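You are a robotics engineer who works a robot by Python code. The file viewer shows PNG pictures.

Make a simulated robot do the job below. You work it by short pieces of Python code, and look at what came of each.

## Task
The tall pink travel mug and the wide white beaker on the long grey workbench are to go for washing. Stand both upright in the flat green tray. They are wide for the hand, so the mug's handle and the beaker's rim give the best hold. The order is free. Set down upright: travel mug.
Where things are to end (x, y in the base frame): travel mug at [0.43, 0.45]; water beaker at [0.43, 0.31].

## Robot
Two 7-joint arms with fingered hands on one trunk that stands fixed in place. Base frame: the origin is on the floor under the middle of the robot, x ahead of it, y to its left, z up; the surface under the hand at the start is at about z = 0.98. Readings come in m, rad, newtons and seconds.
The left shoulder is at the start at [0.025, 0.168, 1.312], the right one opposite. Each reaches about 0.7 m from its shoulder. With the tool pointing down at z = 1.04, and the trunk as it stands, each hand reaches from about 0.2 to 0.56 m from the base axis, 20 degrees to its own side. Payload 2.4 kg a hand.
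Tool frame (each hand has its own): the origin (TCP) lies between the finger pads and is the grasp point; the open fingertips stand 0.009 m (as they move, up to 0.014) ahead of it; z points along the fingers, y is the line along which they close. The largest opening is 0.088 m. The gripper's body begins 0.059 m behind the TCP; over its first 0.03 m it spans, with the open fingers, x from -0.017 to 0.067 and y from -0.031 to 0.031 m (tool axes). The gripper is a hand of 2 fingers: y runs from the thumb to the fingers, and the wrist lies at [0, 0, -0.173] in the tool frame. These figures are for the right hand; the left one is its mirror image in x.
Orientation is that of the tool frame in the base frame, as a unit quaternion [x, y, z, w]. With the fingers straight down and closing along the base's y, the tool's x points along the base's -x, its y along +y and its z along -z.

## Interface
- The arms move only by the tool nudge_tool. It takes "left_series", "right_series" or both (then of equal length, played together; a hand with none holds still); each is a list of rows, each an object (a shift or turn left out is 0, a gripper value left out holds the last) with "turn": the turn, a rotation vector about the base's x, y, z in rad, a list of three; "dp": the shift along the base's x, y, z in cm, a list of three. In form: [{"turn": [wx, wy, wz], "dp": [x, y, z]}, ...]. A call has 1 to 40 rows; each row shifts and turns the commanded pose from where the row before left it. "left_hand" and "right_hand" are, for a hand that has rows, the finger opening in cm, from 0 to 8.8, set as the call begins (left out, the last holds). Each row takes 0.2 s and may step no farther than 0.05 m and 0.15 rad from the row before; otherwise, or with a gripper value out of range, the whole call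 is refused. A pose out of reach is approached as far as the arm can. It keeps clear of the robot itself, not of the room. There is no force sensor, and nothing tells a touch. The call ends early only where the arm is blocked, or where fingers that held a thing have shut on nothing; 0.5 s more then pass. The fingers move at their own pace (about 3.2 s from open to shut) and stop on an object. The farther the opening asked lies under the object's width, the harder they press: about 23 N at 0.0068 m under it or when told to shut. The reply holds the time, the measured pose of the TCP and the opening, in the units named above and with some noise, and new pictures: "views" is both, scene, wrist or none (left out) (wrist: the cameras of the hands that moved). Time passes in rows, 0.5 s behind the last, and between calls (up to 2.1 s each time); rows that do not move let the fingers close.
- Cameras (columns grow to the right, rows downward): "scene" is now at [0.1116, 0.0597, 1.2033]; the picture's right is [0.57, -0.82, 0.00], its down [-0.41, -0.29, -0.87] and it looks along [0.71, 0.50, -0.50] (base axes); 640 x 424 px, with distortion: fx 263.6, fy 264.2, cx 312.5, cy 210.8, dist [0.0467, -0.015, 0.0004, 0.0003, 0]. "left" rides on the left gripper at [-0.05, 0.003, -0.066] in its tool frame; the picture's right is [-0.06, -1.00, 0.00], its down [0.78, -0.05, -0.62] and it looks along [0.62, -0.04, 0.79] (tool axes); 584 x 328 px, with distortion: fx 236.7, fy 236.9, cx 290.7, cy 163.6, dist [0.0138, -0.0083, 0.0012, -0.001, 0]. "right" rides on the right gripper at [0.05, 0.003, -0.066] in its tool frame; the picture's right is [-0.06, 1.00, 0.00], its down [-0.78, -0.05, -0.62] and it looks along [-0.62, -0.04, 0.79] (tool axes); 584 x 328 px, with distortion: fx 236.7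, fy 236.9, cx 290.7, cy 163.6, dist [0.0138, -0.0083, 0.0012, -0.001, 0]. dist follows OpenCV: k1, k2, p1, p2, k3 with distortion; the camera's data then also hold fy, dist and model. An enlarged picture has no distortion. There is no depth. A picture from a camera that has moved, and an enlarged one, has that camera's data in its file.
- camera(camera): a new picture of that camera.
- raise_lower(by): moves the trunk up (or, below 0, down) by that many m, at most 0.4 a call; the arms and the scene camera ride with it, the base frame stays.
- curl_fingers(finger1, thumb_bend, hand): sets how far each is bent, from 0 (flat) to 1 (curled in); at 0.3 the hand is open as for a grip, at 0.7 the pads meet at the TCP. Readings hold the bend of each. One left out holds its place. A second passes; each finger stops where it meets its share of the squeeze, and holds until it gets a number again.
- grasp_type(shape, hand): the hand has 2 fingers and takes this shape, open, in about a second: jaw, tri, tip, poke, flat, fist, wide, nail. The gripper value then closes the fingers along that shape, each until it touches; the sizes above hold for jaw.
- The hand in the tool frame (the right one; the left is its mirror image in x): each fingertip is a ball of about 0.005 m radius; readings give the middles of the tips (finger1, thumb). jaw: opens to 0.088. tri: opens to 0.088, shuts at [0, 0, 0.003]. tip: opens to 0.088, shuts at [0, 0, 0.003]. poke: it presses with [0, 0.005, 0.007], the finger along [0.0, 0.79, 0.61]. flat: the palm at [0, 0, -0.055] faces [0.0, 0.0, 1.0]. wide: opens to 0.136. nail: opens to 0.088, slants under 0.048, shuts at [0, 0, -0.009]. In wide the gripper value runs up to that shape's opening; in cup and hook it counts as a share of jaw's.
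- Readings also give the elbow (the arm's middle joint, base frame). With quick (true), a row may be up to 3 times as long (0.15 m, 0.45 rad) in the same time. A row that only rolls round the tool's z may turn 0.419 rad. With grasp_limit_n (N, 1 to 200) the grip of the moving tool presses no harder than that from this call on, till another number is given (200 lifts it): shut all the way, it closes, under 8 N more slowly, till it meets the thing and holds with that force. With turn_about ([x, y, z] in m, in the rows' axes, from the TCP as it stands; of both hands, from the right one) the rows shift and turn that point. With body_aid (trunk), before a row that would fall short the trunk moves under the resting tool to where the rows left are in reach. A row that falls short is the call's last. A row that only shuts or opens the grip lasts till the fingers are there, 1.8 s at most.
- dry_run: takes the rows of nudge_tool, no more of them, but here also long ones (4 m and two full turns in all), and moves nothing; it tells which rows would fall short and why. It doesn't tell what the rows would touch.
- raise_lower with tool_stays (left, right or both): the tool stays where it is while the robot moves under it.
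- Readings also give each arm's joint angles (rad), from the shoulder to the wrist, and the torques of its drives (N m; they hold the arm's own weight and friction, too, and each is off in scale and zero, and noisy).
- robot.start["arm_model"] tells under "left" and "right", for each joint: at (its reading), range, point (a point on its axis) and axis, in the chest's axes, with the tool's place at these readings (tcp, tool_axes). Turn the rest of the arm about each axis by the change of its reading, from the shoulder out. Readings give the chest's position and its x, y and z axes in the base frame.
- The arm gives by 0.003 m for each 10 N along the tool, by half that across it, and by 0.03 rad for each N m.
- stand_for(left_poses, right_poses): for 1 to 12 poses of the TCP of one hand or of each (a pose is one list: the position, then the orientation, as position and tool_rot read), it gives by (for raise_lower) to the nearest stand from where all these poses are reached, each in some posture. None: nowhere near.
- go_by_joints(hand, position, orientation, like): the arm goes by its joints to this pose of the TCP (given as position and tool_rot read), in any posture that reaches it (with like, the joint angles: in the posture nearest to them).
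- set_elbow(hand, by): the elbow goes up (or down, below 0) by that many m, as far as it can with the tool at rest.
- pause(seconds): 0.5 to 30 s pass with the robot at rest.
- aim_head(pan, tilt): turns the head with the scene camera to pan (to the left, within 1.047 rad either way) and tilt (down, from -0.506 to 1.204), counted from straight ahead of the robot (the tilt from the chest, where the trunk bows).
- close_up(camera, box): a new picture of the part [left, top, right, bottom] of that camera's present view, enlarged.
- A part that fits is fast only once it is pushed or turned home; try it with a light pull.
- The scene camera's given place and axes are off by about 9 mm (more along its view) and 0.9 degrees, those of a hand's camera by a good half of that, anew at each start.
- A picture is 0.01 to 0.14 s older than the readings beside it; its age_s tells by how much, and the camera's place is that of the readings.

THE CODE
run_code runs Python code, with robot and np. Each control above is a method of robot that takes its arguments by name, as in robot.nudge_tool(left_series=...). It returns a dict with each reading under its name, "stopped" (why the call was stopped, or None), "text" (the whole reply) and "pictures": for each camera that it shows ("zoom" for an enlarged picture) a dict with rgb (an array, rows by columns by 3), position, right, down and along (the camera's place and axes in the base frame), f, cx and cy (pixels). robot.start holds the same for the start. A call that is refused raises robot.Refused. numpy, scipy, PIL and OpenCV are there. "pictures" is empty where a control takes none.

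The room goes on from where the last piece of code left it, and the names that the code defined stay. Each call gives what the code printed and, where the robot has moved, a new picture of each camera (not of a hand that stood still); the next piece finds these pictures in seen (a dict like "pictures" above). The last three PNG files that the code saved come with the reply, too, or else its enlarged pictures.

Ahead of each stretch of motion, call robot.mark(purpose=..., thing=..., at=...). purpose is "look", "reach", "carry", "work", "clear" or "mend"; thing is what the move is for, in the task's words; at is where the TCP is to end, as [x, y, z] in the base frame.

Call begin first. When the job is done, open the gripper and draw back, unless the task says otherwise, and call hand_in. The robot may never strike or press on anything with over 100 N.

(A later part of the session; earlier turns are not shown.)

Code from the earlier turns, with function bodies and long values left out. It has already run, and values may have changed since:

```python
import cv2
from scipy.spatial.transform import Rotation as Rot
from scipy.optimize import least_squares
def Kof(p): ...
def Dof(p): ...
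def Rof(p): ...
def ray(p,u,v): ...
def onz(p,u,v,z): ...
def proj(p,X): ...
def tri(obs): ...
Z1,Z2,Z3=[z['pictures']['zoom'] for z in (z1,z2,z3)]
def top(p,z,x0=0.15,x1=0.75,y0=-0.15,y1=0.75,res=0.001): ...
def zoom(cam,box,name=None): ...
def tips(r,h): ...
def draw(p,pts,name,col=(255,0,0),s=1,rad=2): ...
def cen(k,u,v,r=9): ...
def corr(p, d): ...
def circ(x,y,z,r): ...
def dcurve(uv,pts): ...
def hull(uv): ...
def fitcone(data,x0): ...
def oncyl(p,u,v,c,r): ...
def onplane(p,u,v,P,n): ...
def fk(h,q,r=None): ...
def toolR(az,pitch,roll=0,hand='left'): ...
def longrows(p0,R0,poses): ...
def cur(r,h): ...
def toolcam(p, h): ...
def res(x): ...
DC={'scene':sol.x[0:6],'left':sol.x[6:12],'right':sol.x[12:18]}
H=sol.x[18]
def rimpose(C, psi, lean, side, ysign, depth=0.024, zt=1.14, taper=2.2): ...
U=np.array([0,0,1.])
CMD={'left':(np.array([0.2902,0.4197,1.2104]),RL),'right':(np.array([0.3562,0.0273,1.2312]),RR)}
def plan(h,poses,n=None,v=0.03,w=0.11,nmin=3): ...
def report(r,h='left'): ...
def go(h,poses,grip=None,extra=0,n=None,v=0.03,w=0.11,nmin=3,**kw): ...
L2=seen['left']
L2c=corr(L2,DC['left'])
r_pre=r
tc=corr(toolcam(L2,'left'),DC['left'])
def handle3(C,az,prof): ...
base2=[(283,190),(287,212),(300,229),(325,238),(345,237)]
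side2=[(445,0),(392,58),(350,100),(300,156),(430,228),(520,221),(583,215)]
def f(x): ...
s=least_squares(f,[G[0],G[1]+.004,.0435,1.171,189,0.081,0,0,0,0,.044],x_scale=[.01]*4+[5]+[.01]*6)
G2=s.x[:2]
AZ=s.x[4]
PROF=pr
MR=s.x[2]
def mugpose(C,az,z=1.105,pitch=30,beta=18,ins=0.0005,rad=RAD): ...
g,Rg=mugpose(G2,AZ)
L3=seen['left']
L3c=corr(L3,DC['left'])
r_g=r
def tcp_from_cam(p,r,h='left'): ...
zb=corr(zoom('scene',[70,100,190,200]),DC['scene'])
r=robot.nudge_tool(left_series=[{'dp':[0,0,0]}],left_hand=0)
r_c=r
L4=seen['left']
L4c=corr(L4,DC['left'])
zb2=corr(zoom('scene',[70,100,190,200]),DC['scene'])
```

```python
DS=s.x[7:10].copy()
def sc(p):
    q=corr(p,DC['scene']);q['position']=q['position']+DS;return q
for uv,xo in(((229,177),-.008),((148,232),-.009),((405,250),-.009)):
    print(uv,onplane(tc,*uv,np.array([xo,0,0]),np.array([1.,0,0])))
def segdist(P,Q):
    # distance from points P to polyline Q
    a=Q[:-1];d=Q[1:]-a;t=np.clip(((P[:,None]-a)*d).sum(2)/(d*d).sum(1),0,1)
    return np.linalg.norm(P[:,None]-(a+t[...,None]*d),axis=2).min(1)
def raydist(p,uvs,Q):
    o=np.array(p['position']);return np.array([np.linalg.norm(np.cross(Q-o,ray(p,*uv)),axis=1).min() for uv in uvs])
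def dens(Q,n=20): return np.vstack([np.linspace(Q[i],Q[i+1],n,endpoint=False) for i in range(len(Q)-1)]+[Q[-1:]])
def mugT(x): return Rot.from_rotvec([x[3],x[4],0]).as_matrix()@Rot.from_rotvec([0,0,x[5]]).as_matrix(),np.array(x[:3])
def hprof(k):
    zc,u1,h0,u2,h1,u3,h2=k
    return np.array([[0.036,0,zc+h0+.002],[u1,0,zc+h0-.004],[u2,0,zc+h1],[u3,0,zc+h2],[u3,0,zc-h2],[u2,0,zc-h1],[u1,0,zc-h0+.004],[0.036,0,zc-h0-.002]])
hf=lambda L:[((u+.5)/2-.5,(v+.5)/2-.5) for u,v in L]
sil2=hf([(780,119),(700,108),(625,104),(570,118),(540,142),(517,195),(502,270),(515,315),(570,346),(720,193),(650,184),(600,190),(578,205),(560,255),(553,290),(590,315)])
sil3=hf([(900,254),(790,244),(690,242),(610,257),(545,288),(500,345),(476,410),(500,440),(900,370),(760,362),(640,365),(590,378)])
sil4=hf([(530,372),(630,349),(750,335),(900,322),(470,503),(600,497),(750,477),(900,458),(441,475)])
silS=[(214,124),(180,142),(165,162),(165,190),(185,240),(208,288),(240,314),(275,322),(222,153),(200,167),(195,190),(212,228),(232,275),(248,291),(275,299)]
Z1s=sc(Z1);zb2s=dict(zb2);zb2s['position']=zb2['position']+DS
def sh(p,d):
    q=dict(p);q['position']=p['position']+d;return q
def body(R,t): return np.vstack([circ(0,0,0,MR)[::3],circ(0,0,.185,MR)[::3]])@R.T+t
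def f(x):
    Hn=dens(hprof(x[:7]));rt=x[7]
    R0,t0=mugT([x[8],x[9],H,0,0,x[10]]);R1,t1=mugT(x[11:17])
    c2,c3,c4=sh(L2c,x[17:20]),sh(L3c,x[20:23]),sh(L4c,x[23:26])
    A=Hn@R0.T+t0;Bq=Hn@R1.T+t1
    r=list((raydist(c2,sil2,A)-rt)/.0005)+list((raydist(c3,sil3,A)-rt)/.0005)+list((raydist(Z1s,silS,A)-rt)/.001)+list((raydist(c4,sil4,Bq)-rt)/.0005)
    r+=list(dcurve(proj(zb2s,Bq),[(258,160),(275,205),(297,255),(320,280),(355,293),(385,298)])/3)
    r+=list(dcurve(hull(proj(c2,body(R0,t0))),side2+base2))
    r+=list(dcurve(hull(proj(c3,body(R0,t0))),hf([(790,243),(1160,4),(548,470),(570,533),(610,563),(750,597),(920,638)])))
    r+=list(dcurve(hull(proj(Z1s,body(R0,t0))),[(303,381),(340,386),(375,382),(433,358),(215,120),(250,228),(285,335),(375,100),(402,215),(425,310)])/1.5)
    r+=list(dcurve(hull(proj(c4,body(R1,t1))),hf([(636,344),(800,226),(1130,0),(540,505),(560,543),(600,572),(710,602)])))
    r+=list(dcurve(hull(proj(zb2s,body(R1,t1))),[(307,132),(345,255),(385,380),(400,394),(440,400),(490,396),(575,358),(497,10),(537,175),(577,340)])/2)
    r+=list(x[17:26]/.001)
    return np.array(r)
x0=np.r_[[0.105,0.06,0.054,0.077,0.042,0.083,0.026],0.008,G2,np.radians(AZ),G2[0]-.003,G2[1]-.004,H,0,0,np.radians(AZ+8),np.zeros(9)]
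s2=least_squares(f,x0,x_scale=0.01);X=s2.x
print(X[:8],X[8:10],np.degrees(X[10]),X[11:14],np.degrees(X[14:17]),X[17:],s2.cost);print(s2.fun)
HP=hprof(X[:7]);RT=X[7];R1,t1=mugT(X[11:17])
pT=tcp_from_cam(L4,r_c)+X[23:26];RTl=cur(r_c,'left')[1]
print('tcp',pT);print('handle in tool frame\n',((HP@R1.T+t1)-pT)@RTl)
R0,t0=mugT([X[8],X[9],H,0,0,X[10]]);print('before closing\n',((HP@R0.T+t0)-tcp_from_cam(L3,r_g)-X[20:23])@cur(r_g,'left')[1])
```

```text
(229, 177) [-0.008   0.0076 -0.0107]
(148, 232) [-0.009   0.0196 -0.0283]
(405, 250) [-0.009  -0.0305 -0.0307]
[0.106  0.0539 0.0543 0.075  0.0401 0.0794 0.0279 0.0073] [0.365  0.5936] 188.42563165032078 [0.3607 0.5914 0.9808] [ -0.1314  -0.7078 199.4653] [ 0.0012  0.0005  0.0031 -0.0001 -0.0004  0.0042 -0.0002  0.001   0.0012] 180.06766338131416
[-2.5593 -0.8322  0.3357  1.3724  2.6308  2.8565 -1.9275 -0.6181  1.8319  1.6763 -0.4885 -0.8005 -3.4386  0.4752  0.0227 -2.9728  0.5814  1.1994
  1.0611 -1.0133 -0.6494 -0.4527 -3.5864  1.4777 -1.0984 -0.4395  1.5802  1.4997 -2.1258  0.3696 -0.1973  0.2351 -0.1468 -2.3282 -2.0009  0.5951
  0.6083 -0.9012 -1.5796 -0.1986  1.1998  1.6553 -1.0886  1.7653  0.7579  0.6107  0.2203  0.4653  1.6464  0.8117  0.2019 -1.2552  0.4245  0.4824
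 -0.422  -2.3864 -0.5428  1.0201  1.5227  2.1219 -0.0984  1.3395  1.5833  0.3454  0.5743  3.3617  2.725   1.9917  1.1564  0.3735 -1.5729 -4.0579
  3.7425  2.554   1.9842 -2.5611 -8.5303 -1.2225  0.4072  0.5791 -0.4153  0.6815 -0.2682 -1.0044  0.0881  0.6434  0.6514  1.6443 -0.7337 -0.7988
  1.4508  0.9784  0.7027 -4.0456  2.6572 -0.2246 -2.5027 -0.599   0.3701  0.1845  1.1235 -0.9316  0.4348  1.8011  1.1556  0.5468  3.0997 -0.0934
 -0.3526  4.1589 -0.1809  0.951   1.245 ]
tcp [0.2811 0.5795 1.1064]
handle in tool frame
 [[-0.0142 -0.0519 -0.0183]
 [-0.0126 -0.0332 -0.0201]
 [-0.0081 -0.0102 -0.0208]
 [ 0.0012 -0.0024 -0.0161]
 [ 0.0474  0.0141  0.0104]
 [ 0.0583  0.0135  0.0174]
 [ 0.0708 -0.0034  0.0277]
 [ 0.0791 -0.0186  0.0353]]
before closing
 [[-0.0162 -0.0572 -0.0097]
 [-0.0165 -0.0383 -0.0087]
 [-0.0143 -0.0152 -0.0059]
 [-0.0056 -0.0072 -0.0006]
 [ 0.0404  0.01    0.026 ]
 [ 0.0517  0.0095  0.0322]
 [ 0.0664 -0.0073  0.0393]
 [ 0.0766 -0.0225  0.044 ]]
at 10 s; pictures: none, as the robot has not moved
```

```python
from scipy.optimize import minimize
import time
FY=np.array([[0,.019,-.062],[0,.0196,-.0283],[0,.0076,-.0107],[0,-.0045,-.0015]])
TY=np.array([[0,-.019,-.062],[0,-.0305,-.0307],[0,-.020,-.013],[0,-.0105,0]])
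FA=np.vstack([FY[:-1],TY[:-1],[[0,-.017,-.069]]]);FB=np.vstack([FY[1:],TY[1:],[[0,.017,-.069]]]);FR=np.array([.007,.0062,.0055]*2+[.014])
HA=np.vstack([HP[:-1],[[0,0,.03]]]);HB=np.vstack([HP[1:],[[0,0,.17]]]);HR=np.array([RT]*7+[MR])
ii,jj=[a.ravel() for a in np.meshgrid(np.arange(7),np.arange(8),indexing='ij')]
def segseg(p1,q1,p2,q2):
    d1=q1-p1;d2=q2-p2;r=p1-p2
    a=(d1*d1).sum(1);e=(d2*d2).sum(1);f=(d2*r).sum(1);c=(d1*r).sum(1);b=(d1*d2).sum(1)
    s=np.clip((b*f-c*e)/(a*e-b*b+1e-18),0,1);t=np.clip((b*s+f)/e,0,1);s=np.clip((b*t-c)/a,0,1)
    return p1+s[:,None]*d1,p2+t[:,None]*d2
foot=circ(0,0,0,MR)[:-1:45];COM=np.array([0.004,0,0.09])
def gaps(ph,Rh,Rm,tm):
    a,b=segseg((FA@Rh.T+ph)[ii],(FB@Rh.T+ph)[ii],(HA@Rm.T+tm)[jj],(HB@Rm.T+tm)[jj])
    d=b-a;L=np.sqrt((d*d).sum(1));n=d/L[:,None]
    return L-FR[ii]-HR[jj],n,a+n*FR[ii][:,None]
def cr(a,b): return np.stack([a[...,1]*b[...,2]-a[...,2]*b[...,1],a[...,2]*b[...,0]-a[...,0]*b[...,2],a[...,0]*b[...,1]-a[...,1]*b[...,0]],-1)
names=['f_prox','f_mid','f_dist','t_prox','t_mid','t_dist','palm']
def sim(keys,Rm,tm,mu,m=0.3,dt=0.0008,verbose=True):
    # my own small rigid-body model of mug, finger ring and bench
    c=tm+Rm@COM;v=np.zeros(3);w=np.zeros(3);I=m*np.array([.0042,.0044,.002]);k=6000;st=np.zeros((len(ii)+len(foot),3));out=[]
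    for (p0,R0,_),(p1,R1,T) in zip(keys[:-1],keys[1:]):
        n_=int(T/dt);rv=Rot.from_matrix(R1@R0.T).as_rotvec()
        for i in range(n_):
            a=(i+1)/n_;u=a*a*(3-2*a);du=6*a*(1-a)/T
            ph=p0+(p1-p0)*u;Rh=cv2.Rodrigues(rv*u)[0]@R0;tm=c-Rm@COM
            gp,n,pt=gaps(ph,Rh,Rm,tm);vo=(p1-p0)*du+cr(rv*du,pt-ph)
            ft=foot@Rm.T+tm
            gp=np.r_[gp,ft[:,2]-HT];n=np.vstack([n,np.tile(U,(len(ft),1))]);pt=np.vstack([pt,ft]);vo=np.vstack([vo,0*ft])
            vr=v+cr(w,pt-c)-vo;vn=(vr*n).sum(1);N=np.where(gp<0,np.maximum(-k*gp-8*vn,0),0)
            vt=vr-vn[:,None]*n;st+=vt*dt;st-=(st*n).sum(1)[:,None]*n
            sl=np.sqrt((st*st).sum(1))+1e-12;st*=np.minimum(1,mu*N/k/sl)[:,None]
            F=N[:,None]*n-k*st-2*vt*(N>0)[:,None]
            v=v*(1-3*dt)+dt*(F.sum(0)/m-9.81*U);w=w*(1-3*dt)+dt*(Rm@((Rm.T@cr(pt-c,F).sum(0))/I))
            c=c+v*dt;Rm=cv2.Rodrigues(w*dt)[0]@Rm
        tm=c-Rm@COM
        out.append((Rm,tm))
        if verbose: print('   tilt %.1f'%np.degrees(np.arccos(min(1,Rm[2,2]))),'axis',Rm[:2,2].round(2),'az %.0f'%(np.degrees(np.arctan2(Rm[1,0],Rm[0,0]))%360),'base',tm.round(3),[(names[ii[q]],int(jj[q]),round(float(N[q]),1)) for q in np.nonzero(N[:len(ii)])[0]])
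    return out
HT=t1[2];Rm0=Rot.from_rotvec([0,0,X[16]]).as_matrix()
gp,_,_=gaps(pT,RTl,Rm0,t1);print([(names[ii[q]],int(jj[q]),round(gp[q]*1000,1)) for q in np.nonzero(gp<0.003)[0]])
def hookR(az,pitch,beta,yaw=0):
    # approach direction (yaw, pitch) relative to the handle plane's normal; roll beta about it
    return toolR(az-90+yaw,pitch,-beta)
def hookpose(Rm,tm,pitch,beta,yaw=0,u=0.0615,z=0.1355,off=0.0):
    az=np.degrees(np.arctan2(Rm[1,0],Rm[0,0]));R=hookR(az,pitch,beta,yaw)
    return tm+Rm@np.array([u,0,z])-R@(TY[1]+[0,0,off]),R
t0_=time.time()
for pitch,beta,yaw in((10,52,-10),(25,52,-15),(25,45,-15)):
    p,R=hookpose(Rm0,t1,pitch,beta,yaw);gp,_,_=gaps(p,R,Rm0,t1)
    print(pitch,beta,yaw,p,[(names[ii[q]],int(jj[q]),round(float(gp[q])*1000,1)) for q in np.nonzero(gp<0.004)[0]])
    for mu in(0.15,0.7):
        sim([(p,R,0),(p+U*.05,R,1.0),(p+U*.05,R,.6)],Rm0,t1,mu)
print(time.time()-t0_)
```

```text
[('f_mid', 2, np.float64(-0.2)), ('f_mid', 3, np.float64(-1.4)), ('f_dist', 2, np.float64(-0.7)), ('f_dist', 3, np.float64(-2.2)), ('t_prox', 0, np.float64(2.1)), ('t_prox', 1, np.float64(0.5)), ('t_mid', 0, np.float64(1.7)), ('t_mid', 1, np.float64(-3.4)), ('t_mid', 2, np.float64(0.0)), ('t_mid', 3, np.float64(2.9)), ('t_dist', 1, np.float64(-0.3)), ('t_dist', 2, np.float64(0.8)), ('t_dist', 3, np.float64(2.4))]
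10 52 -10 [0.2799 0.5935 1.0873] [('f_prox', 3, -1.0), ('f_mid', 3, -1.7), ('t_prox', 1, 1.1), ('t_prox', 2, 1.1), ('t_prox', 3, 2.3), ('t_mid', 1, 2.0), ('t_mid', 2, 2.8)]
   tilt 66.5 axis [-0.89 -0.23] az 346 base [0.369 0.615 1.02 ] [('f_mid', 2, 2.0)]
   tilt 69.9 axis [-0.83 -0.45] az 12 base [0.36  0.616 1.021] [('f_prox', 2, 1.7), ('f_mid', 3, 0.7)]
   tilt 3.2 axis [0.03 0.05] az 194 base [0.362 0.577 1.028] [('f_prox', 3, 2.2), ('f_mid', 3, 2.1), ('t_prox', 1, 0.3), ('t_prox', 2, 5.1)]
   tilt 3.5 axis [0.03 0.05] az 193 base [0.362 0.576 1.028] [('f_prox', 3, 2.3), ('f_mid', 3, 2.1), ('t_prox', 1, 0.4), ('t_prox', 2, 5.1)]
25 52 -15 [0.2826 0.5871 1.0815] [('f_prox', 3, 2.5), ('f_mid', 3, -4.2), ('f_dist', 3, -1.0), ('t_prox', 1, 0.1), ('t_prox', 2, 0.0), ('t_prox', 3, 1.9), ('t_mid', 1, 2.0), ('t_mid', 2, 2.8)]
   tilt 62.6 axis [-0.88 -0.1 ] az 322 base [0.371 0.615 1.017] [('f_mid', 1, 2.2), ('f_dist', 2, 1.0), ('t_mid', 3, 0.5), ('t_dist', 3, 0.7)]
   tilt 68.6 axis [-0.83 -0.42] az 10 base [0.363 0.619 1.021] [('f_prox', 1, 0.5), ('f_mid', 2, 1.2), ('f_mid', 3, 0.7)]
   tilt 44.0 axis [-0.23  0.66] az 259 base [0.324 0.553 1.009] []
   tilt 62.3 axis [-0.88 -0.11] az 0 base [0.351 0.587 1.019] [('f_dist', 3, 0.9)]
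25 45 -15 [0.2797 0.5879 1.0838] [('f_mid', 3, -0.1), ('f_dist', 3, 2.1), ('t_prox', 1, -0.1), ('t_prox', 2, -0.3), ('t_prox', 3, 1.7), ('t_mid', 1, 2.0), ('t_mid', 2, 2.8), ('t_mid', 3, 3.8)]
   tilt 51.2 axis [-0.71  0.32] az 281 base [0.37  0.595 1.014] [('f_dist', 2, 1.1), ('t_dist', 2, 0.4)]
   tilt 66.4 axis [-0.83 -0.38] az 8 base [0.357 0.616 1.02 ] [('f_prox', 1, 0.2), ('f_mid', 1, 0.4), ('f_mid', 2, 1.3), ('f_mid', 3, 0.8)]
   tilt 4.8 axis [0.03 0.08] az 191 base [0.36  0.571 1.028] [('f_mid', 3, 3.8), ('t_prox', 1, 3.4), ('t_prox', 2, 1.6)]
   tilt 5.7 axis [0.03 0.09] az 189 base [0.36  0.566 1.028] [('f_mid', 3, 4.0), ('t_prox', 1, 3.7), ('t_prox', 2, 1.5)]
1.878080129623413
at 10 s; pictures: none, as the robot has not moved
```

```python
def tilt(o): return np.degrees(np.arccos(min(1,o[0][2,2])))
# relax the fitted start so that nothing overlaps
def f(x):
    R=Rot.from_rotvec([0,0,X[16]+x[3]]).as_matrix();gp,_,_=gaps(pT+x[:3],RTl,R,t1)
    return np.r_[np.minimum(gp,0)/.0001,x[:3]/.002,x[3]/.02]
xr=least_squares(f,np.zeros(4),x_scale=.01).x;print(xr)
pS=pT+xr[:3];RmS=Rot.from_rotvec([0,0,X[16]+xr[3]]).as_matrix()
def trial(pitch,beta,yaw,off,mu,verbose=False,u=0.063):
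    p,R=hookpose(RmS,t1,pitch,beta,yaw,u=u,off=off)
    o=sim([(pS,RTl,0),(p,R,1.2),(p+U*.05,R,.9),(p+U*.05+[.07,-.12,0],Rot.from_rotvec([0,0,-.5]).as_matrix()@R,2.0)],RmS,t1,mu,verbose=verbose)
    return max(tilt(a) for a in o)
t0_=time.time();RES={}
for pitch in(0,10,20):
  for yaw in(-20,-8):
    for off in(0,-.005):
      line=[]
      for beta in(46,52):
        line.append([round(float(trial(pitch,beta,yaw,off,mu))) for mu in(0.25,0.45)])
      print(pitch,yaw,off,line)
print(time.time()-t0_)
```

```text
[ 0.      0.0015 -0.0053  0.0155]
0 -20 0 [[65, 6], [65, 4]]
0 -20 -0.005 [[62, 3], [3, 3]]
0 -8 0 [[65, 5], [69, 3]]
0 -8 -0.005 [[6, 3], [2, 2]]
10 -20 0 [[61, 7], [64, 4]]
10 -20 -0.005 [[65, 6], [65, 6]]
10 -8 0 [[64, 8], [67, 4]]
10 -8 -0.005 [[7, 5], [3, 3]]
20 -20 0 [[61, 62], [63, 63]]
20 -20 -0.005 [[62, 62], [65, 64]]
20 -8 0 [[62, 63], [63, 61]]
20 -8 -0.005 [[63, 9], [65, 56]]
37.48435950279236
at 10 s; pictures: none, as the robot has not moved
```

```python
zq=corr(zoom('scene',[80,60,230,200]),DC['scene'])
def intool(p,r,h='left'):
    t,R=cur(r,h);q=dict(p);q['position']=R.T@(p['position']-t)
    for k in('right','down','along'): q[k]=R.T@p[k]
    return q
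for a,b in(((333,194),(358,167)),((380,157),(410,117))):
    print('box',tri([(intool(zq,r_pre),*a),(intool(zb,r_g),*b)]))
zoom('scene',[50,30,210,160],'a')
for pitch,yaw,off in((0,0,-.008),(5,0,-.008),(5,-8,-.008),(10,-8,-.008),(10,0,-.008),(5,-15,-.008)):
    print(pitch,yaw,off,[[round(float(trial(pitch,beta,yaw,off,mu))) for mu in(0.18,0.25,0.6)] for beta in(50,54)])
    p,R=hookpose(RmS,t1,pitch,53,yaw,u=.063,off=off);p=p+CMD['left'][0]-pS
    for dyaw in(-15,-35,-50):
        Rz=Rot.from_rotvec([0,0,np.radians(dyaw)]).as_matrix();pp=np.array([.43,.45,t1[2]+.003])+Rz@(p-t1);Rp=Rz@R
        d=robot.dry_run(left_series=longrows(*CMD['left'],[(p,R),(p+U*.045,R),(pp+U*.045,Rp),(pp,Rp),(pp-Rp[:,2]*.07-U*.008,Rp)]))
        print('   ',dyaw,p,d['text'].split('\nleft fing')[0])
```

```text
box (array([ 0.0364,  0.0033, -0.0669]), [np.float64(0.0005127381591379051), np.float64(0.0005127381591379153)])
box (array([ 0.0364, -0.0098, -0.0953]), [np.float64(0.0001867267227625947), np.float64(0.00018672672276260455)])
0 0 -0.008 [[4, 3, 2], [1, 1, 1]]
    -15 [0.2732 0.5957 1.0957] left hand would fall short: row 1, 2, 3, 4, 5 (row 1: joint 1 at its end (1 is at the shoulder); short by 0.01 m and 0.384 rad; another posture of the arm reaches the last pose; with body_aid the robot looks for a place from which the rows are in reach)
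    -35 [0.2732 0.5957 1.0957] left hand would fall short: row 1, 2, 3, 4, 5 (row 1: joint 1 at its end (1 is at the shoulder); short by 0.01 m and 0.384 rad; another posture of the arm reaches the last pose; with body_aid the robot looks for a place from which the rows are in reach)
    -50 [0.2732 0.5957 1.0957] left hand would fall short: row 1, 2, 3, 4, 5 (row 1: joint 1 at its end (1 is at the shoulder); short by 0.01 m and 0.384 rad; another posture of the arm reaches the last pose; with body_aid the robot looks for a place from which the rows are in reach)
5 0 -0.008 [[3, 2, 2], [1, 1, 1]]
    -15 [0.274  0.5936 1.0924] left hand would fall short: row 1, 4, 5 (row 1: joint 1 at its end (1 is at the shoulder); short by 0.009 m and 0.314 rad; another posture of the arm reaches the last pose; with body_aid the robot looks for a place from which the rows are in reach)
    -35 [0.274  0.5936 1.0924] left hand would fall short: row 1, 4, 5 (row 1: joint 1 at its end (1 is at the shoulder); short by 0.009 m and 0.314 rad; another posture of the arm reaches the last pose; with body_aid the robot looks for a place from which the rows are in reach)
    -50 [0.274  0.5936 1.0924] left hand would fall short: row 1, 4, 5 (row 1: joint 1 at its end (1 is at the shoulder); short by 0.009 m and 0.314 rad; another posture of the arm reaches the last pose; with body_aid the robot looks for a place from which the rows are in reach)
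5 -8 -0.008 [[3, 2, 2], [70, 69, 2]]
    -15 [0.2782 0.5975 1.0924] left hand would fall short: row 1, 4, 5 (row 1: joint 1 at its end (1 is at the shoulder); short by 0.008 m and 0.227 rad; another posture of the arm reaches the last pose; with body_aid the robot looks for a place from which the rows are in reach)
    -35 [0.2782 0.5975 1.0924] left hand would fall short: row 1, 4, 5 (row 1: joint 1 at its end (1 is at the shoulder); short by 0.008 m and 0.227 rad; another posture of the arm reaches the last pose; with body_aid the robot looks for a place from which the rows are in reach)
    -50 [0.2782 0.5975 1.0924] left hand would fall short: row 1, 4, 5 (row 1: joint 1 at its end (1 is at the shoulder); short by 0.008 m and 0.227 rad; another posture of the arm reaches the last pose; with body_aid the robot looks for a place from which the rows are in reach)
10 -8 -0.008 [[69, 2, 2], [69, 66, 2]]
    -15 [0.2787 0.595  1.0893] left hand would fall short: row 1, 4, 5 (row 1: joint 1 at its end (1 is at the shoulder); short by 0.006 m and 0.14 rad; another posture of the arm reaches the last pose; with body_aid the robot looks for a place from which the rows are in reach)
    -35 [0.2787 0.595  1.0893] left hand would fall short: row 1, 4 (row 1: joint 1 at its end (1 is at the shoulder); short by 0.006 m and 0.14 rad; another posture of the arm reaches the last pose; with body_aid the robot looks for a place from which the rows are in reach)
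    -50 [0.2787 0.595  1.0893] left hand would fall short: row 1, 4 (row 1: joint 1 at its end (1 is at the shoulder); short by 0.006 m and 0.14 rad; another posture of the arm reaches the last pose; with body_aid the robot looks for a place from which the rows are in reach)
10 0 -0.008 [[3, 2, 2], [71, 1, 1]]
    -15 [0.2749 0.5912 1.0893] left hand would fall short: row 1, 4, 5 (row 1: joint 1 at its end (1 is at the shoulder); short by 0.008 m and 0.262 rad; another posture of the arm reaches the last pose; with body_aid the robot looks for a place from which the rows are in reach)
    -35 [0.2749 0.5912 1.0893] left hand would fall short: row 1, 4, 5 (row 1: joint 1 at its end (1 is at the shoulder); short by 0.008 m and 0.262 rad; another posture of the arm reaches the last pose; with body_aid the robot looks for a place from which the rows are in reach)
    -50 [0.2749 0.5912 1.0893] left hand would fall short: row 1 (row 1: joint 1 at its end (1 is at the shoulder); short by 0.008 m and 0.262 rad; another posture of the arm reaches the last pose; with body_aid the robot looks for a place from which the rows are in reach)
5 -15 -0.008 [[68, 3, 3], [67, 68, 3]]
    -15 [0.2822 0.6004 1.0924] left hand would fall short: row 1, 4, 5 (row 1: joint 1 at its end (1 is at the shoulder); short by 0.007 m and 0.14 rad; another posture of the arm reaches the last pose; with body_aid the robot looks for a place from which the rows are in reach)
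    -35 [0.2822 0.6004 1.0924] left hand would fall short: row 1, 4, 5 (row 1: joint 1 at its end (1 is at the shoulder); short by 0.007 m and 0.14 rad; another posture of the arm reaches the last pose; with body_aid the robot looks for a place from which the rows are in reach)
    -50 [0.2822 0.6004 1.0924] left hand would fall short: row 1, 3, 4, 5 (row 1: joint 1 at its end (1 is at the shoulder); short by 0.007 m and 0.14 rad; another posture of the arm reaches the last pose; with body_aid the robot looks for a place from which the rows are in reach)
at 10 s; pictures: scene, a.png
```

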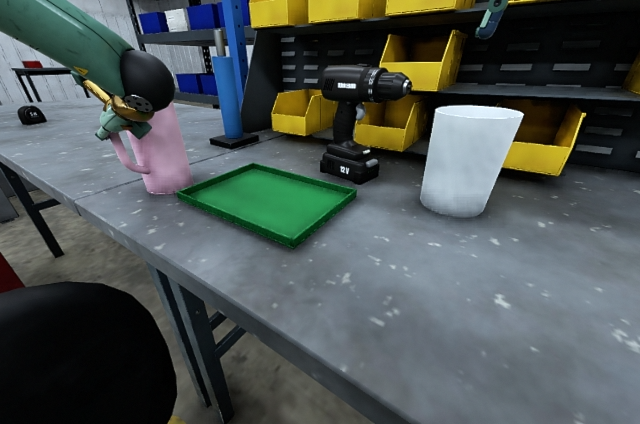

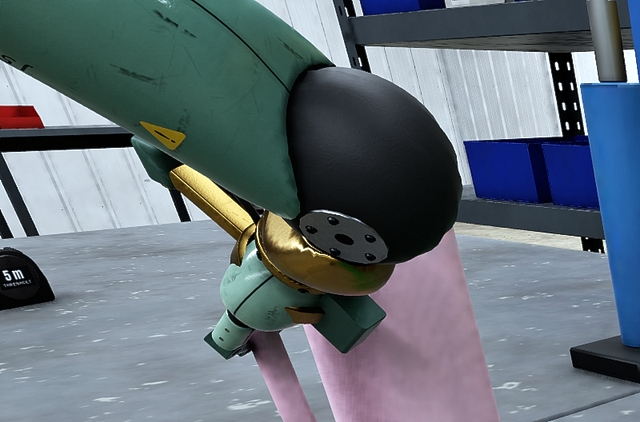

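```python
pH,RH=hookpose(RmS,t1,4,50,-2,u=.063,z=.134,off=-.008);dlt=CMD['left'][0]-pS
for mu in(.25,.5,1.):
    p2,R2=hookpose(RmS,t1,4,52,-2,u=.063,z=.16,off=-.008)
    sim([(pS,RTl,0),(pH,RH,1.5),(p2,R2,1.),(p2,R2,1.)],RmS,t1,mu)
robot.mark(purpose='reach',thing='travel mug',at=(pH+dlt).tolist())
r=robot.raise_lower(by=-0.06,tool_stays='left');report(r);print(r['text'])
```

```text
tilt 0.0 axis [-0. -0.] az 198 base [0.359 0.591 0.981] []
   tilt 0.3 axis [-0. -0.] az 199 base [0.36  0.593 1.003] [('f_prox', 3, 3.8), ('t_prox', 1, 4.3), ('t_prox', 2, 1.2)]
   tilt 0.3 axis [-0. -0.] az 199 base [0.36  0.593 1.003] [('f_prox', 3, 3.8), ('t_prox', 1, 4.4), ('t_prox', 2, 1.2)]
   tilt 0.0 axis [0. 0.] az 198 base [0.359 0.591 0.981] [('f_prox', 3, 0.6)]
   tilt 0.3 axis [-0. -0.] az 199 base [0.36  0.592 1.003] [('f_prox', 3, 3.8), ('t_prox', 1, 4.0), ('t_prox', 2, 1.4)]
   tilt 0.3 axis [-0. -0.] az 199 base [0.36  0.592 1.003] [('f_prox', 3, 3.9), ('t_prox', 1, 4.0), ('t_prox', 2, 1.4)]
   tilt 0.0 axis [-0. -0.] az 200 base [0.36  0.591 0.981] []
   tilt 0.2 axis [-0.  0.] az 199 base [0.36  0.59  1.003] [('f_prox', 3, 4.2), ('t_prox', 1, 2.3), ('t_prox', 2, 2.9)]
   tilt 0.3 axis [-0.  0.] az 199 base [0.361 0.59  1.003] [('f_prox', 3, 4.2), ('t_prox', 1, 2.3), ('t_prox', 2, 2.9)]
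stopped None t 11.3 pos [0.2824 0.5778 1.1049] err [-0.001   0.0005  0.0001] roterr [-0.0029  0.0015  0.0035] w 0.004
 q [-0.469, 1.429, 0.353, 1.778, -2.777, 1.674, 0.559] tau [2.17, 8.15, 2.97, 1.28, -0.26, 0.03, -0.02] elbow [0.0363, 0.4376, 1.2174] tips [[-0.0003, -0.0045, 0.0002], [0.0004, -0.0113, 0.0022]] chest [0.0097, 0.0027, 1.261]
time: 11.3
left_position: [0.2824, 0.5778, 1.1049]
left_tool_rot: [0.714, -0.479, -0.298, -0.415]
left_gripper_width: 0.004
left_shape: jaw
left_bend: [0.77, 0.63]
left_fingertips: [[-0.0003, -0.0045, 0.0002], [0.0004, -0.0113, 0.0022]]
left_joint angles: [-0.469, 1.429, 0.353, 1.778, -2.777, 1.674, 0.559]
left_joint torques: [2.17, 8.15, 2.97, 1.28, -0.26, 0.03, -0.02]
left_elbow: [0.0363, 0.4376, 1.2174]
right_position: [0.3561, 0.0279, 1.1728]
right_tool_rot: [0.001, 1.0, 0.0, -0.001]
right_gripper_width: 0.088
right_shape: jaw
right_bend: [0.3, 0.3]
right_fingertips: [[0.0002, 0.0493, 0.0036], [-0.0005, -0.0501, 0.0025]]
right_joint angles: [1.499, 0.199, -1.129, 1.676, 1.504, -1.998, -0.133]
right_joint torques: [8.73, -0.32, 3.23, 0.47, -0.08, 0.08, -0.01]
right_elbow: [0.2989, -0.1973, 1.2368]
trunk travel left (down, up): [-0.481, 0.369]
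chest position: [0.0097, 0.0027, 1.261]
chest axes: [[0.9994, 0.0, -0.0357], [0.0, 1.0, -0.0013], [0.0357, 0.0013, 0.9994]]
head pan, tilt: [0.611, 0.52]
at 11 s; pictures: scene, right, left
```

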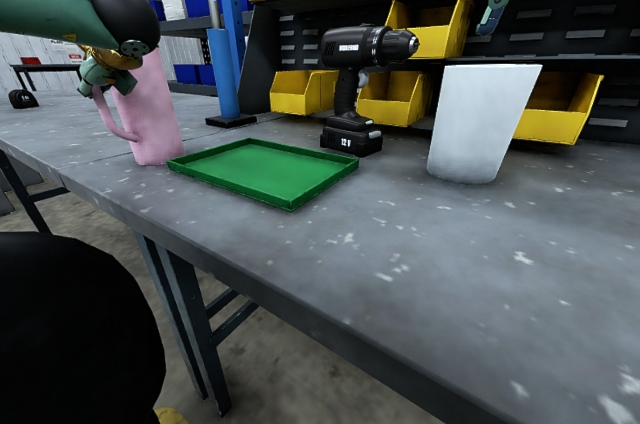

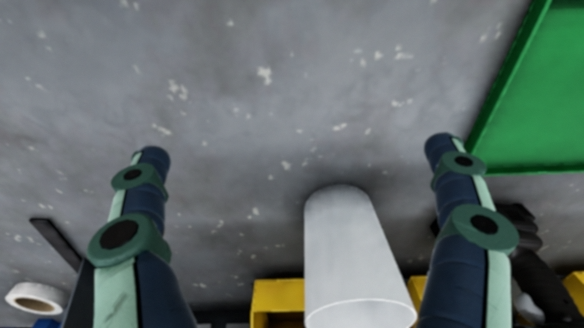

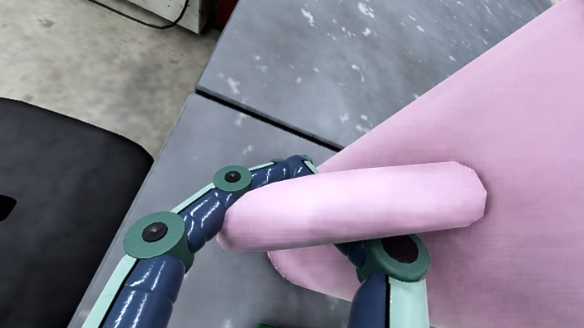

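```python
r_t=r;R_low=seen['right'];S_low=seen['scene']
for uv,xo in(((232,177),-.008),((153,231),-.009),((400,248),-.009)):
    print(uv,onplane(tc,*uv,np.array([xo,0,0]),np.array([1.,0,0])))
d=robot.dry_run(left_series=[{'dp':[0,0,0]}]);print(d['text'],tips(r,'left'),CMD['left'][0]+np.array(r['left_fingertips'])@CMD['left'][1].T)
for pitch,yaw in((4,-2),(6,-6),(8,-10)):
    p,R=hookpose(RmS,t1,pitch,50,yaw,u=.063,z=.134,off=-.008);p=p+dlt
    for dyaw in(-25,-40,-55):
        Rz=Rot.from_rotvec([0,0,np.radians(dyaw)]).as_matrix();pp=np.array([.43,.45,t1[2]+.003])+Rz@(p-t1);Rp=Rz@R
        d=robot.dry_run(left_series=longrows(*CMD['left'],[(p,R),(p+U*.045,R),(pp+U*.045,Rp),(pp,Rp),(pp-Rp[:,2]*.07-U*.008,Rp)]))
        print(pitch,yaw,dyaw,p,d['text'].split('\nleft fing')[0])
```

```text
(232, 177) [-0.008   0.0069 -0.0106]
(153, 231) [-0.009   0.0188 -0.028 ]
(400, 248) [-0.009  -0.0296 -0.0303]
every row is in reach
left fingertips at the last pose, as now bent (base frame): [[0.286, 0.579, 1.106], [0.292, 0.582, 1.107]] [[0.2865 0.579  1.1064]
 [0.293  0.5818 1.107 ]] [[0.2874 0.5785 1.1063]
 [0.294  0.5812 1.1069]]
4 -2 -25 [0.2737 0.5948 1.0925] every row is in reach
4 -2 -40 [0.2737 0.5948 1.0925] every row is in reach
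4 -2 -55 [0.2737 0.5948 1.0925] left hand would fall short: row 3 (row 3: joint 2, 5 at its end (1 is at the shoulder); short by 0.004 m and 0.035 rad; another posture of the arm reaches the last pose; with body_aid the robot looks for a place from which the rows are in reach)
6 -6 -25 [0.276  0.5959 1.0912] every row is in reach
6 -6 -40 [0.276  0.5959 1.0912] every row is in reach
6 -6 -55 [0.276  0.5959 1.0912] left hand would fall short: row 3, 4, 5 (row 3: joint 2, 5 at its end (1 is at the shoulder); short by 0.015 m and 0.122 rad; another posture of the arm reaches the last pose; with body_aid the robot looks for a place from which the rows are in reach)
8 -10 -25 [0.2783 0.5968 1.09  ] every row is in reach
8 -10 -40 [0.2783 0.5968 1.09  ] every row is in reach
8 -10 -55 [0.2783 0.5968 1.09  ] left hand would fall short: row 3, 4, 5 (row 3: joint 2, 5 at its end (1 is at the shoulder); short by 0.03 m and 0.209 rad; another posture of the arm reaches the last pose; with body_aid the robot looks for a place from which the rows are in reach)
at 11 s; pictures: scene
```

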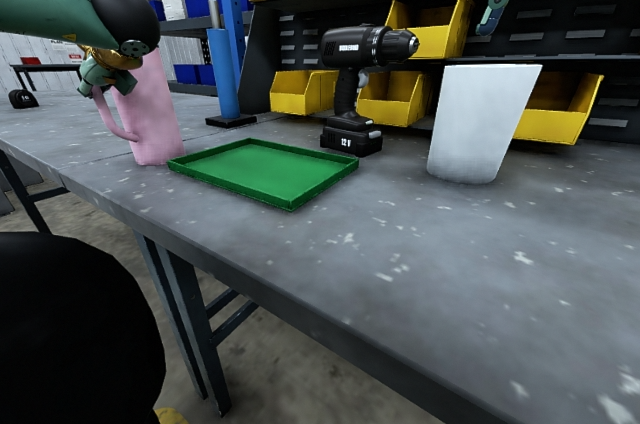

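```python
FY[1]=[0,.0188,-.028];FY[2]=[0,.0069,-.0106];TY[1]=[0,-.0296,-.0303]
FA=np.vstack([FY[:-1],TY[:-1],[[0,-.017,-.069]]]);FB=np.vstack([FY[1:],TY[1:],[[0,.017,-.069]]])
pH,RH=hookpose(RmS,t1,5,48,-3,u=.063,z=.134,off=-.008)
robot.mark(purpose='reach',thing='travel mug',at=(pH+dlt).tolist())
r=go('left',[(pH+dlt,RH)],w=0.085);r_h=r
zoom('scene',[60,20,240,180],'a');
```

```text
stopped stopped in row 11 (left hand): the held thing left the tool; the commanded pose is now the measured one t 13.7 pos [0.2726 0.5948 1.0932] err [-0.0016  0.0003 -0.0001] roterr [-0.0189  0.0153 -0.0055] w 0.0
 q [-1.054, 2.063, 0.166, 1.48, -2.361, 1.672, 1.751] tau [4.76, 3.98, 1.6, -0.39, -0.03, 0.26, -0.03] elbow [0.159, 0.4038, 1.29] tips [[0.0, 0.0036, 0.0039], [-0.0004, -0.0057, 0.0037]] chest [0.0102, 0.0025, 1.2612]
time: 13.7
left_position: [0.2726, 0.5948, 1.0932]
left_tool_rot: [0.723, -0.167, -0.337, -0.58]
left_gripper_width: 0.0
left_shape: jaw
left_bend: [0.71, 0.7]
left_fingertips: [[0.0, 0.0036, 0.0039], [-0.0004, -0.0057, 0.0037]]
left_joint angles: [-1.054, 2.063, 0.166, 1.48, -2.361, 1.672, 1.751]
left_joint torques: [4.76, 3.98, 1.6, -0.39, -0.03, 0.26, -0.03]
left_elbow: [0.159, 0.4038, 1.29]
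right_position: [0.3561, 0.0267, 1.1723]
right_tool_rot: [0.0, 1.0, 0.0, -0.001]
right_gripper_width: 0.088
right_shape: jaw
right_bend: [0.3, 0.3]
right_fingertips: [[0.0002, 0.0493, 0.0036], [-0.0005, -0.0501, 0.0025]]
right_joint angles: [1.497, 0.199, -1.131, 1.677, 1.503, -1.997, -0.131]
right_joint torques: [8.9, 0.3, 3.63, 0.59, -0.01, 0.01, 0.03]
right_elbow: [0.2989, -0.1973, 1.2368]
left joints allow a turn about the tool's z of: [4.887, -1.396]
trunk travel left (down, up): [-0.481, 0.368]
chest position: [0.0102, 0.0025, 1.2612]
chest axes: [[0.9994, 0.0, -0.036], [0.0, 1.0, -0.0011], [0.036, 0.0011, 0.9993]]
head pan, tilt: [0.611, 0.52]
stopped in row 11 (left hand): the held thing left the tool; the commanded pose is now the measured one
at 14 s; pictures: scene, left, a.png
```

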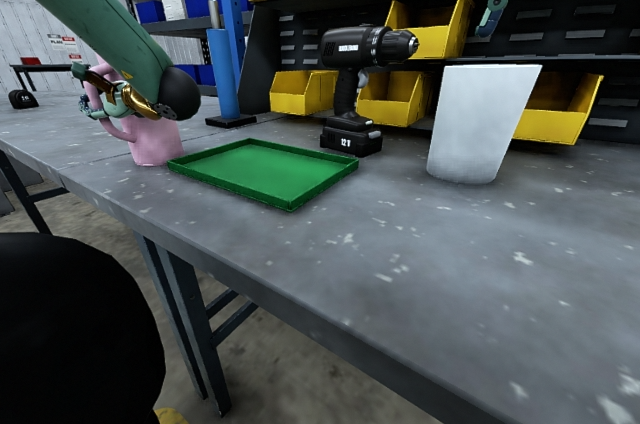

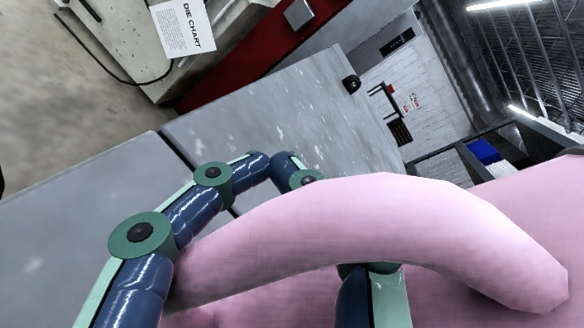

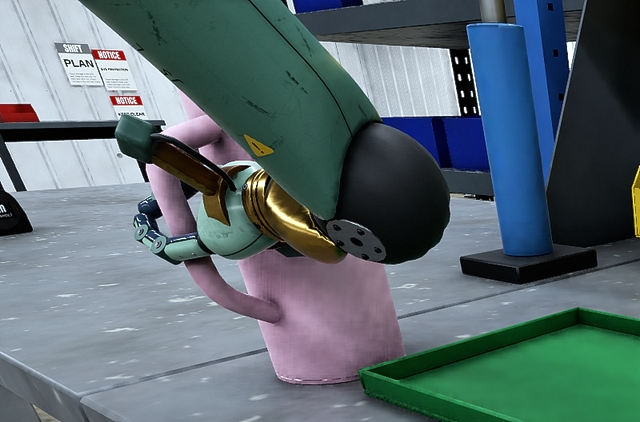

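```python
L5=seen['left'];L5c=corr(L5,DC['left']);z5=sc(zoom('scene',[60,20,240,180]))
for uv,xo in(((213,172),-.008),((139,232),-.009),((308,179),-.008)):
    print(uv,onplane(tc,*uv,np.array([xo,0,0]),np.array([1.,0,0])))
sil5=[(200,240),(250,210),(300,187),(340,176),(385,172),(425,176),(465,188),(520,230),(170,312),(220,296),(280,278),(340,264),(400,262),(445,272),(480,293)]
Hn=dens(HP)
def f(x):
    R,t=mugT(x[:6]);A=Hn@R.T+t;c=sh(L5c,x[6:9])
    r=list((raydist(c,sil5,A)-RT)/.0007)
    r+=list(dcurve(proj(z5,A),[(205,130),(166,188),(180,225),(203,275),(228,298),(265,310)])/2)
    r+=list(dcurve(hull(proj(z5,body(R,t))),[(240,265),(258,322),(277,378),(181,95),(300,385),(340,384),(383,270),(393,312),(404,355)]))
    r+=list((x[6:9]-[0,0,.002])/.0015)+[(x[2]-t1[2])/.001,x[3]/.01,x[4]/.01]
    return np.array(r)
s5=least_squares(f,np.r_[t1,0,0,X[16],0,0,0],x_scale=.01);print(s5.x,np.degrees(s5.x[3:6]),s5.fun)
R5,t5=mugT(s5.x[:6]);p5=tcp_from_cam(L5,r_h)+s5.x[6:9];Rh5=cur(r_h,'left')[1]
print(p5,((HP@R5.T+t5)-p5)@Rh5)
draw(L5c,Hn@R5.T+t5,'a',s=2);draw(z5,np.vstack([Hn@R5.T+t5,body(R5,t5),tips(r_h,'left')]),'b',rad=1)
zoom('scene',[70,65,160,145],'c');
```

```text
(213, 172) [-0.008   0.0121 -0.009 ]
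(139, 232) [-0.009   0.0213 -0.0283]
(308, 179) [-0.008  -0.0128 -0.0102]
[ 0.3574  0.596   0.9806  0.025   0.0035  3.4013 -0.0004  0.0003 -0.0004] [  1.4302   0.1981 194.8823] [-1.1065  1.1743  0.96    0.97    0.0976  0.8916  2.401  -1.2472 -2.2043  0.7268  1.5159  1.5089  1.4132 -0.1215  1.9283 -0.7035  1.1909  0.9215
 -1.3607 -2.0594  0.5782  1.6424  0.6558 -0.2391 -0.457  -0.5176 -0.5567  1.0289  0.8703 -0.034  -0.2836  0.2305 -1.615  -0.1847  2.4961  0.3458]
[0.2725 0.5951 1.0924] [[ 0.0002 -0.0653 -0.0317]
 [-0.0088 -0.0487 -0.0303]
 [-0.0171 -0.0269 -0.0281]
 [-0.0121 -0.0151 -0.0264]
 [ 0.0259  0.0251 -0.0194]
 [ 0.0375  0.0308 -0.0181]
 [ 0.0598  0.0239 -0.0176]
 [ 0.077   0.0159 -0.0176]]
at 14 s; pictures: a.png, b.png, c.png
```

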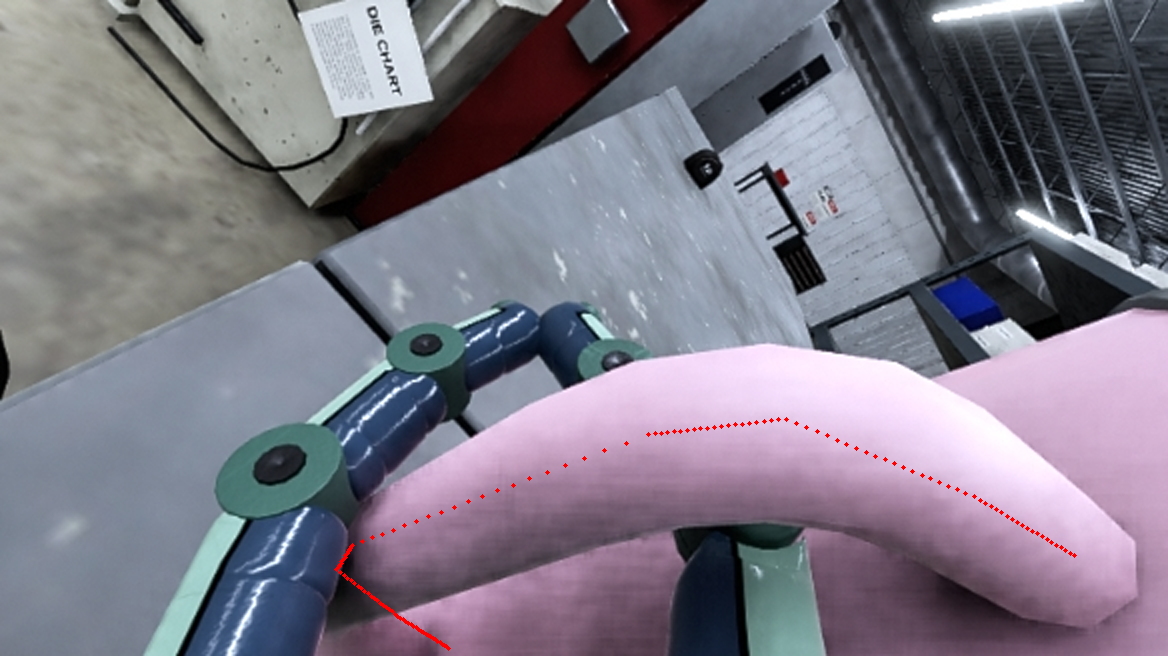

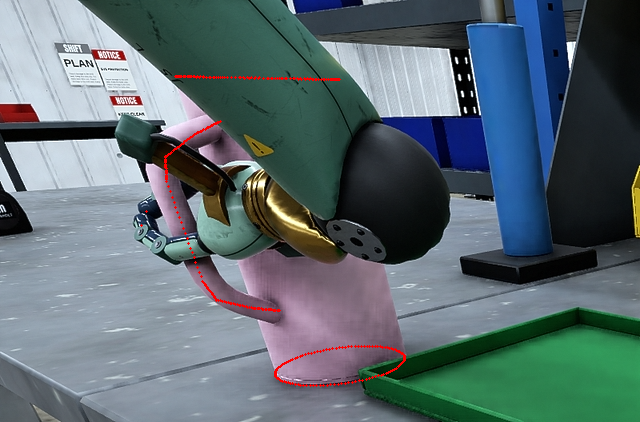

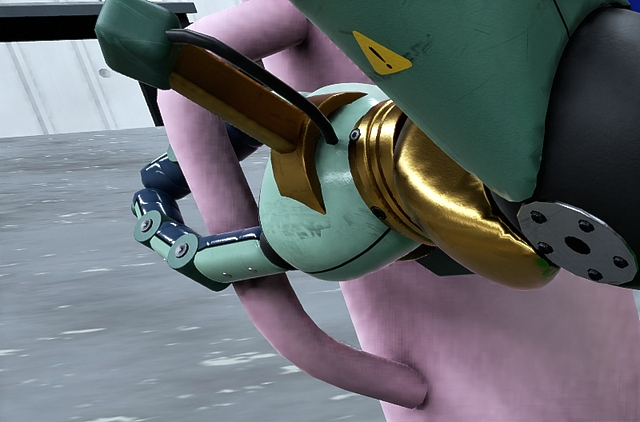

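```python
FY=np.array([[0,.019,-.062],[0,.0213,-.0283],[0,.0121,-.0095],[0,.0036,.0039]]);TY=np.array([[0,-.019,-.062],[0,-.022,-.0285],[0,-.0128,-.0102],[0,-.0057,.0037]])
FA=np.vstack([FY[:-1],TY[:-1],[[0,-.017,-.069]]]);FB=np.vstack([FY[1:],TY[1:],[[0,.017,-.069]]])
Rm5=Rot.from_rotvec([0,0,s5.x[5]]).as_matrix();tm5=t5+(R5-Rm5)@np.array([0.07,0,0.12]);tm5[2]=HT
gp,_,_=gaps(p5,Rh5,Rm5,tm5);print([(names[ii[q]],int(jj[q]),round(float(gp[q])*1000,1)) for q in np.nonzero(gp<0.005)[0]])
print('tool az, pitch',np.degrees(np.arctan2(Rh5[1,2],Rh5[0,2])),np.degrees(np.arcsin(-Rh5[2,2])),'roll',np.degrees(np.arcsin(-Rh5[2,1])))
for az,pitch,beta in((106,5,47),(104,0,47),(100,0,47),(104,0,44),(100,3,45),(104,-4,46)):
    R=toolR(az,pitch,-beta);p=p5+Rh5@TY[1]-R@TY[1]
    o=[sim([(p5,Rh5,0),(p+U*.02,R,1.2),(p+U*.045,R,.7),(p+U*.045+[.07,-.12,0],Rot.from_rotvec([0,0,-.5]).as_matrix()@R,2.5)],Rm5,tm5,mu,verbose=False) for mu in(.25,.35,.5,.9)]
    print(az,pitch,beta,[[round(float(tilt(a))) for a in b] for b in o])
d=robot.dry_run(left_series=[{'dp':[0,0,0]}]);print(d['text'],tips(r_h,'left'))
```

```text
[('f_prox', 3, 2.8), ('f_mid', 3, 0.1), ('f_dist', 3, 4.1), ('t_prox', 1, 3.9), ('t_prox', 2, -0.2), ('t_prox', 3, -0.5), ('t_mid', 1, 4.7), ('t_mid', 2, -0.2), ('t_mid', 3, -1.7), ('t_dist', 3, 3.7)]
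tool az, pitch 107.15187315525863 5.7731436360070685 roll 46.526779026598106
106 5 47 [[2, 2, 2], [2, 2, 2], [2, 2, 2], [2, 2, 2]]
104 0 47 [[2, 2, 2], [3, 2, 2], [3, 3, 3], [5, 5, 5]]
100 0 47 [[2, 2, 2], [2, 2, 2], [3, 3, 3], [5, 5, 5]]
104 0 44 [[4, 4, 4], [4, 4, 4], [5, 5, 5], [7, 7, 7]]
100 3 45 [[3, 3, 3], [4, 4, 4], [4, 4, 4], [5, 5, 4]]
104 -4 46 [[3, 3, 3], [4, 4, 4], [5, 5, 4], [7, 7, 7]]
every row is in reach
left fingertips at the last pose, as now bent (base frame): [[0.269, 0.598, 1.09], [0.275, 0.6, 1.097]] [[0.2692 0.5975 1.0902]
 [0.2748 0.5998 1.0972]]
at 14 s; pictures: scene
```

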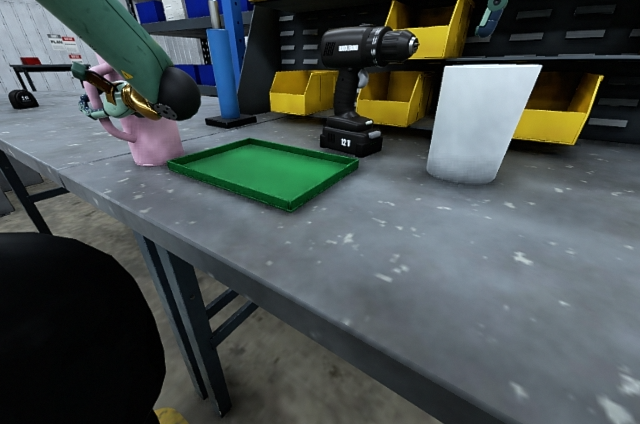

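```python
CMD['left']=cur(r_h,'left')
Rz=Rot.from_rotvec([0,0,np.radians(-28)]).as_matrix();pp=np.array([.43,.45,t5[2]+.003])+Rz@(CMD['left'][0]-t5)
robot.mark(purpose='carry',thing='travel mug',at=pp.tolist())
r=go('left',[(CMD['left'][0]+U*.025,CMD['left'][1])],v=0.006);r_l=r
z6=sc(zoom('scene',[60,10,240,180],'a'))
```

```text
stopped None t 15.6 pos [0.2735 0.5938 1.1158] err [ 0.0009 -0.001  -0.0024] roterr [-0.0002  0.007  -0.0023] w 0.0
 q [-0.913, 2.086, 0.052, 1.532, -2.335, 1.672, 1.726] tau [5.59, 5.48, 1.7, -0.93, -0.36, 0.6, 0.16] elbow [0.1523, 0.403, 1.3078] tips [[0.0007, 0.0016, 0.0034], [-0.0002, -0.0008, -0.0011]] chest [0.0099, 0.001, 1.2628]
at 16 s; pictures: scene, left, a.png
```

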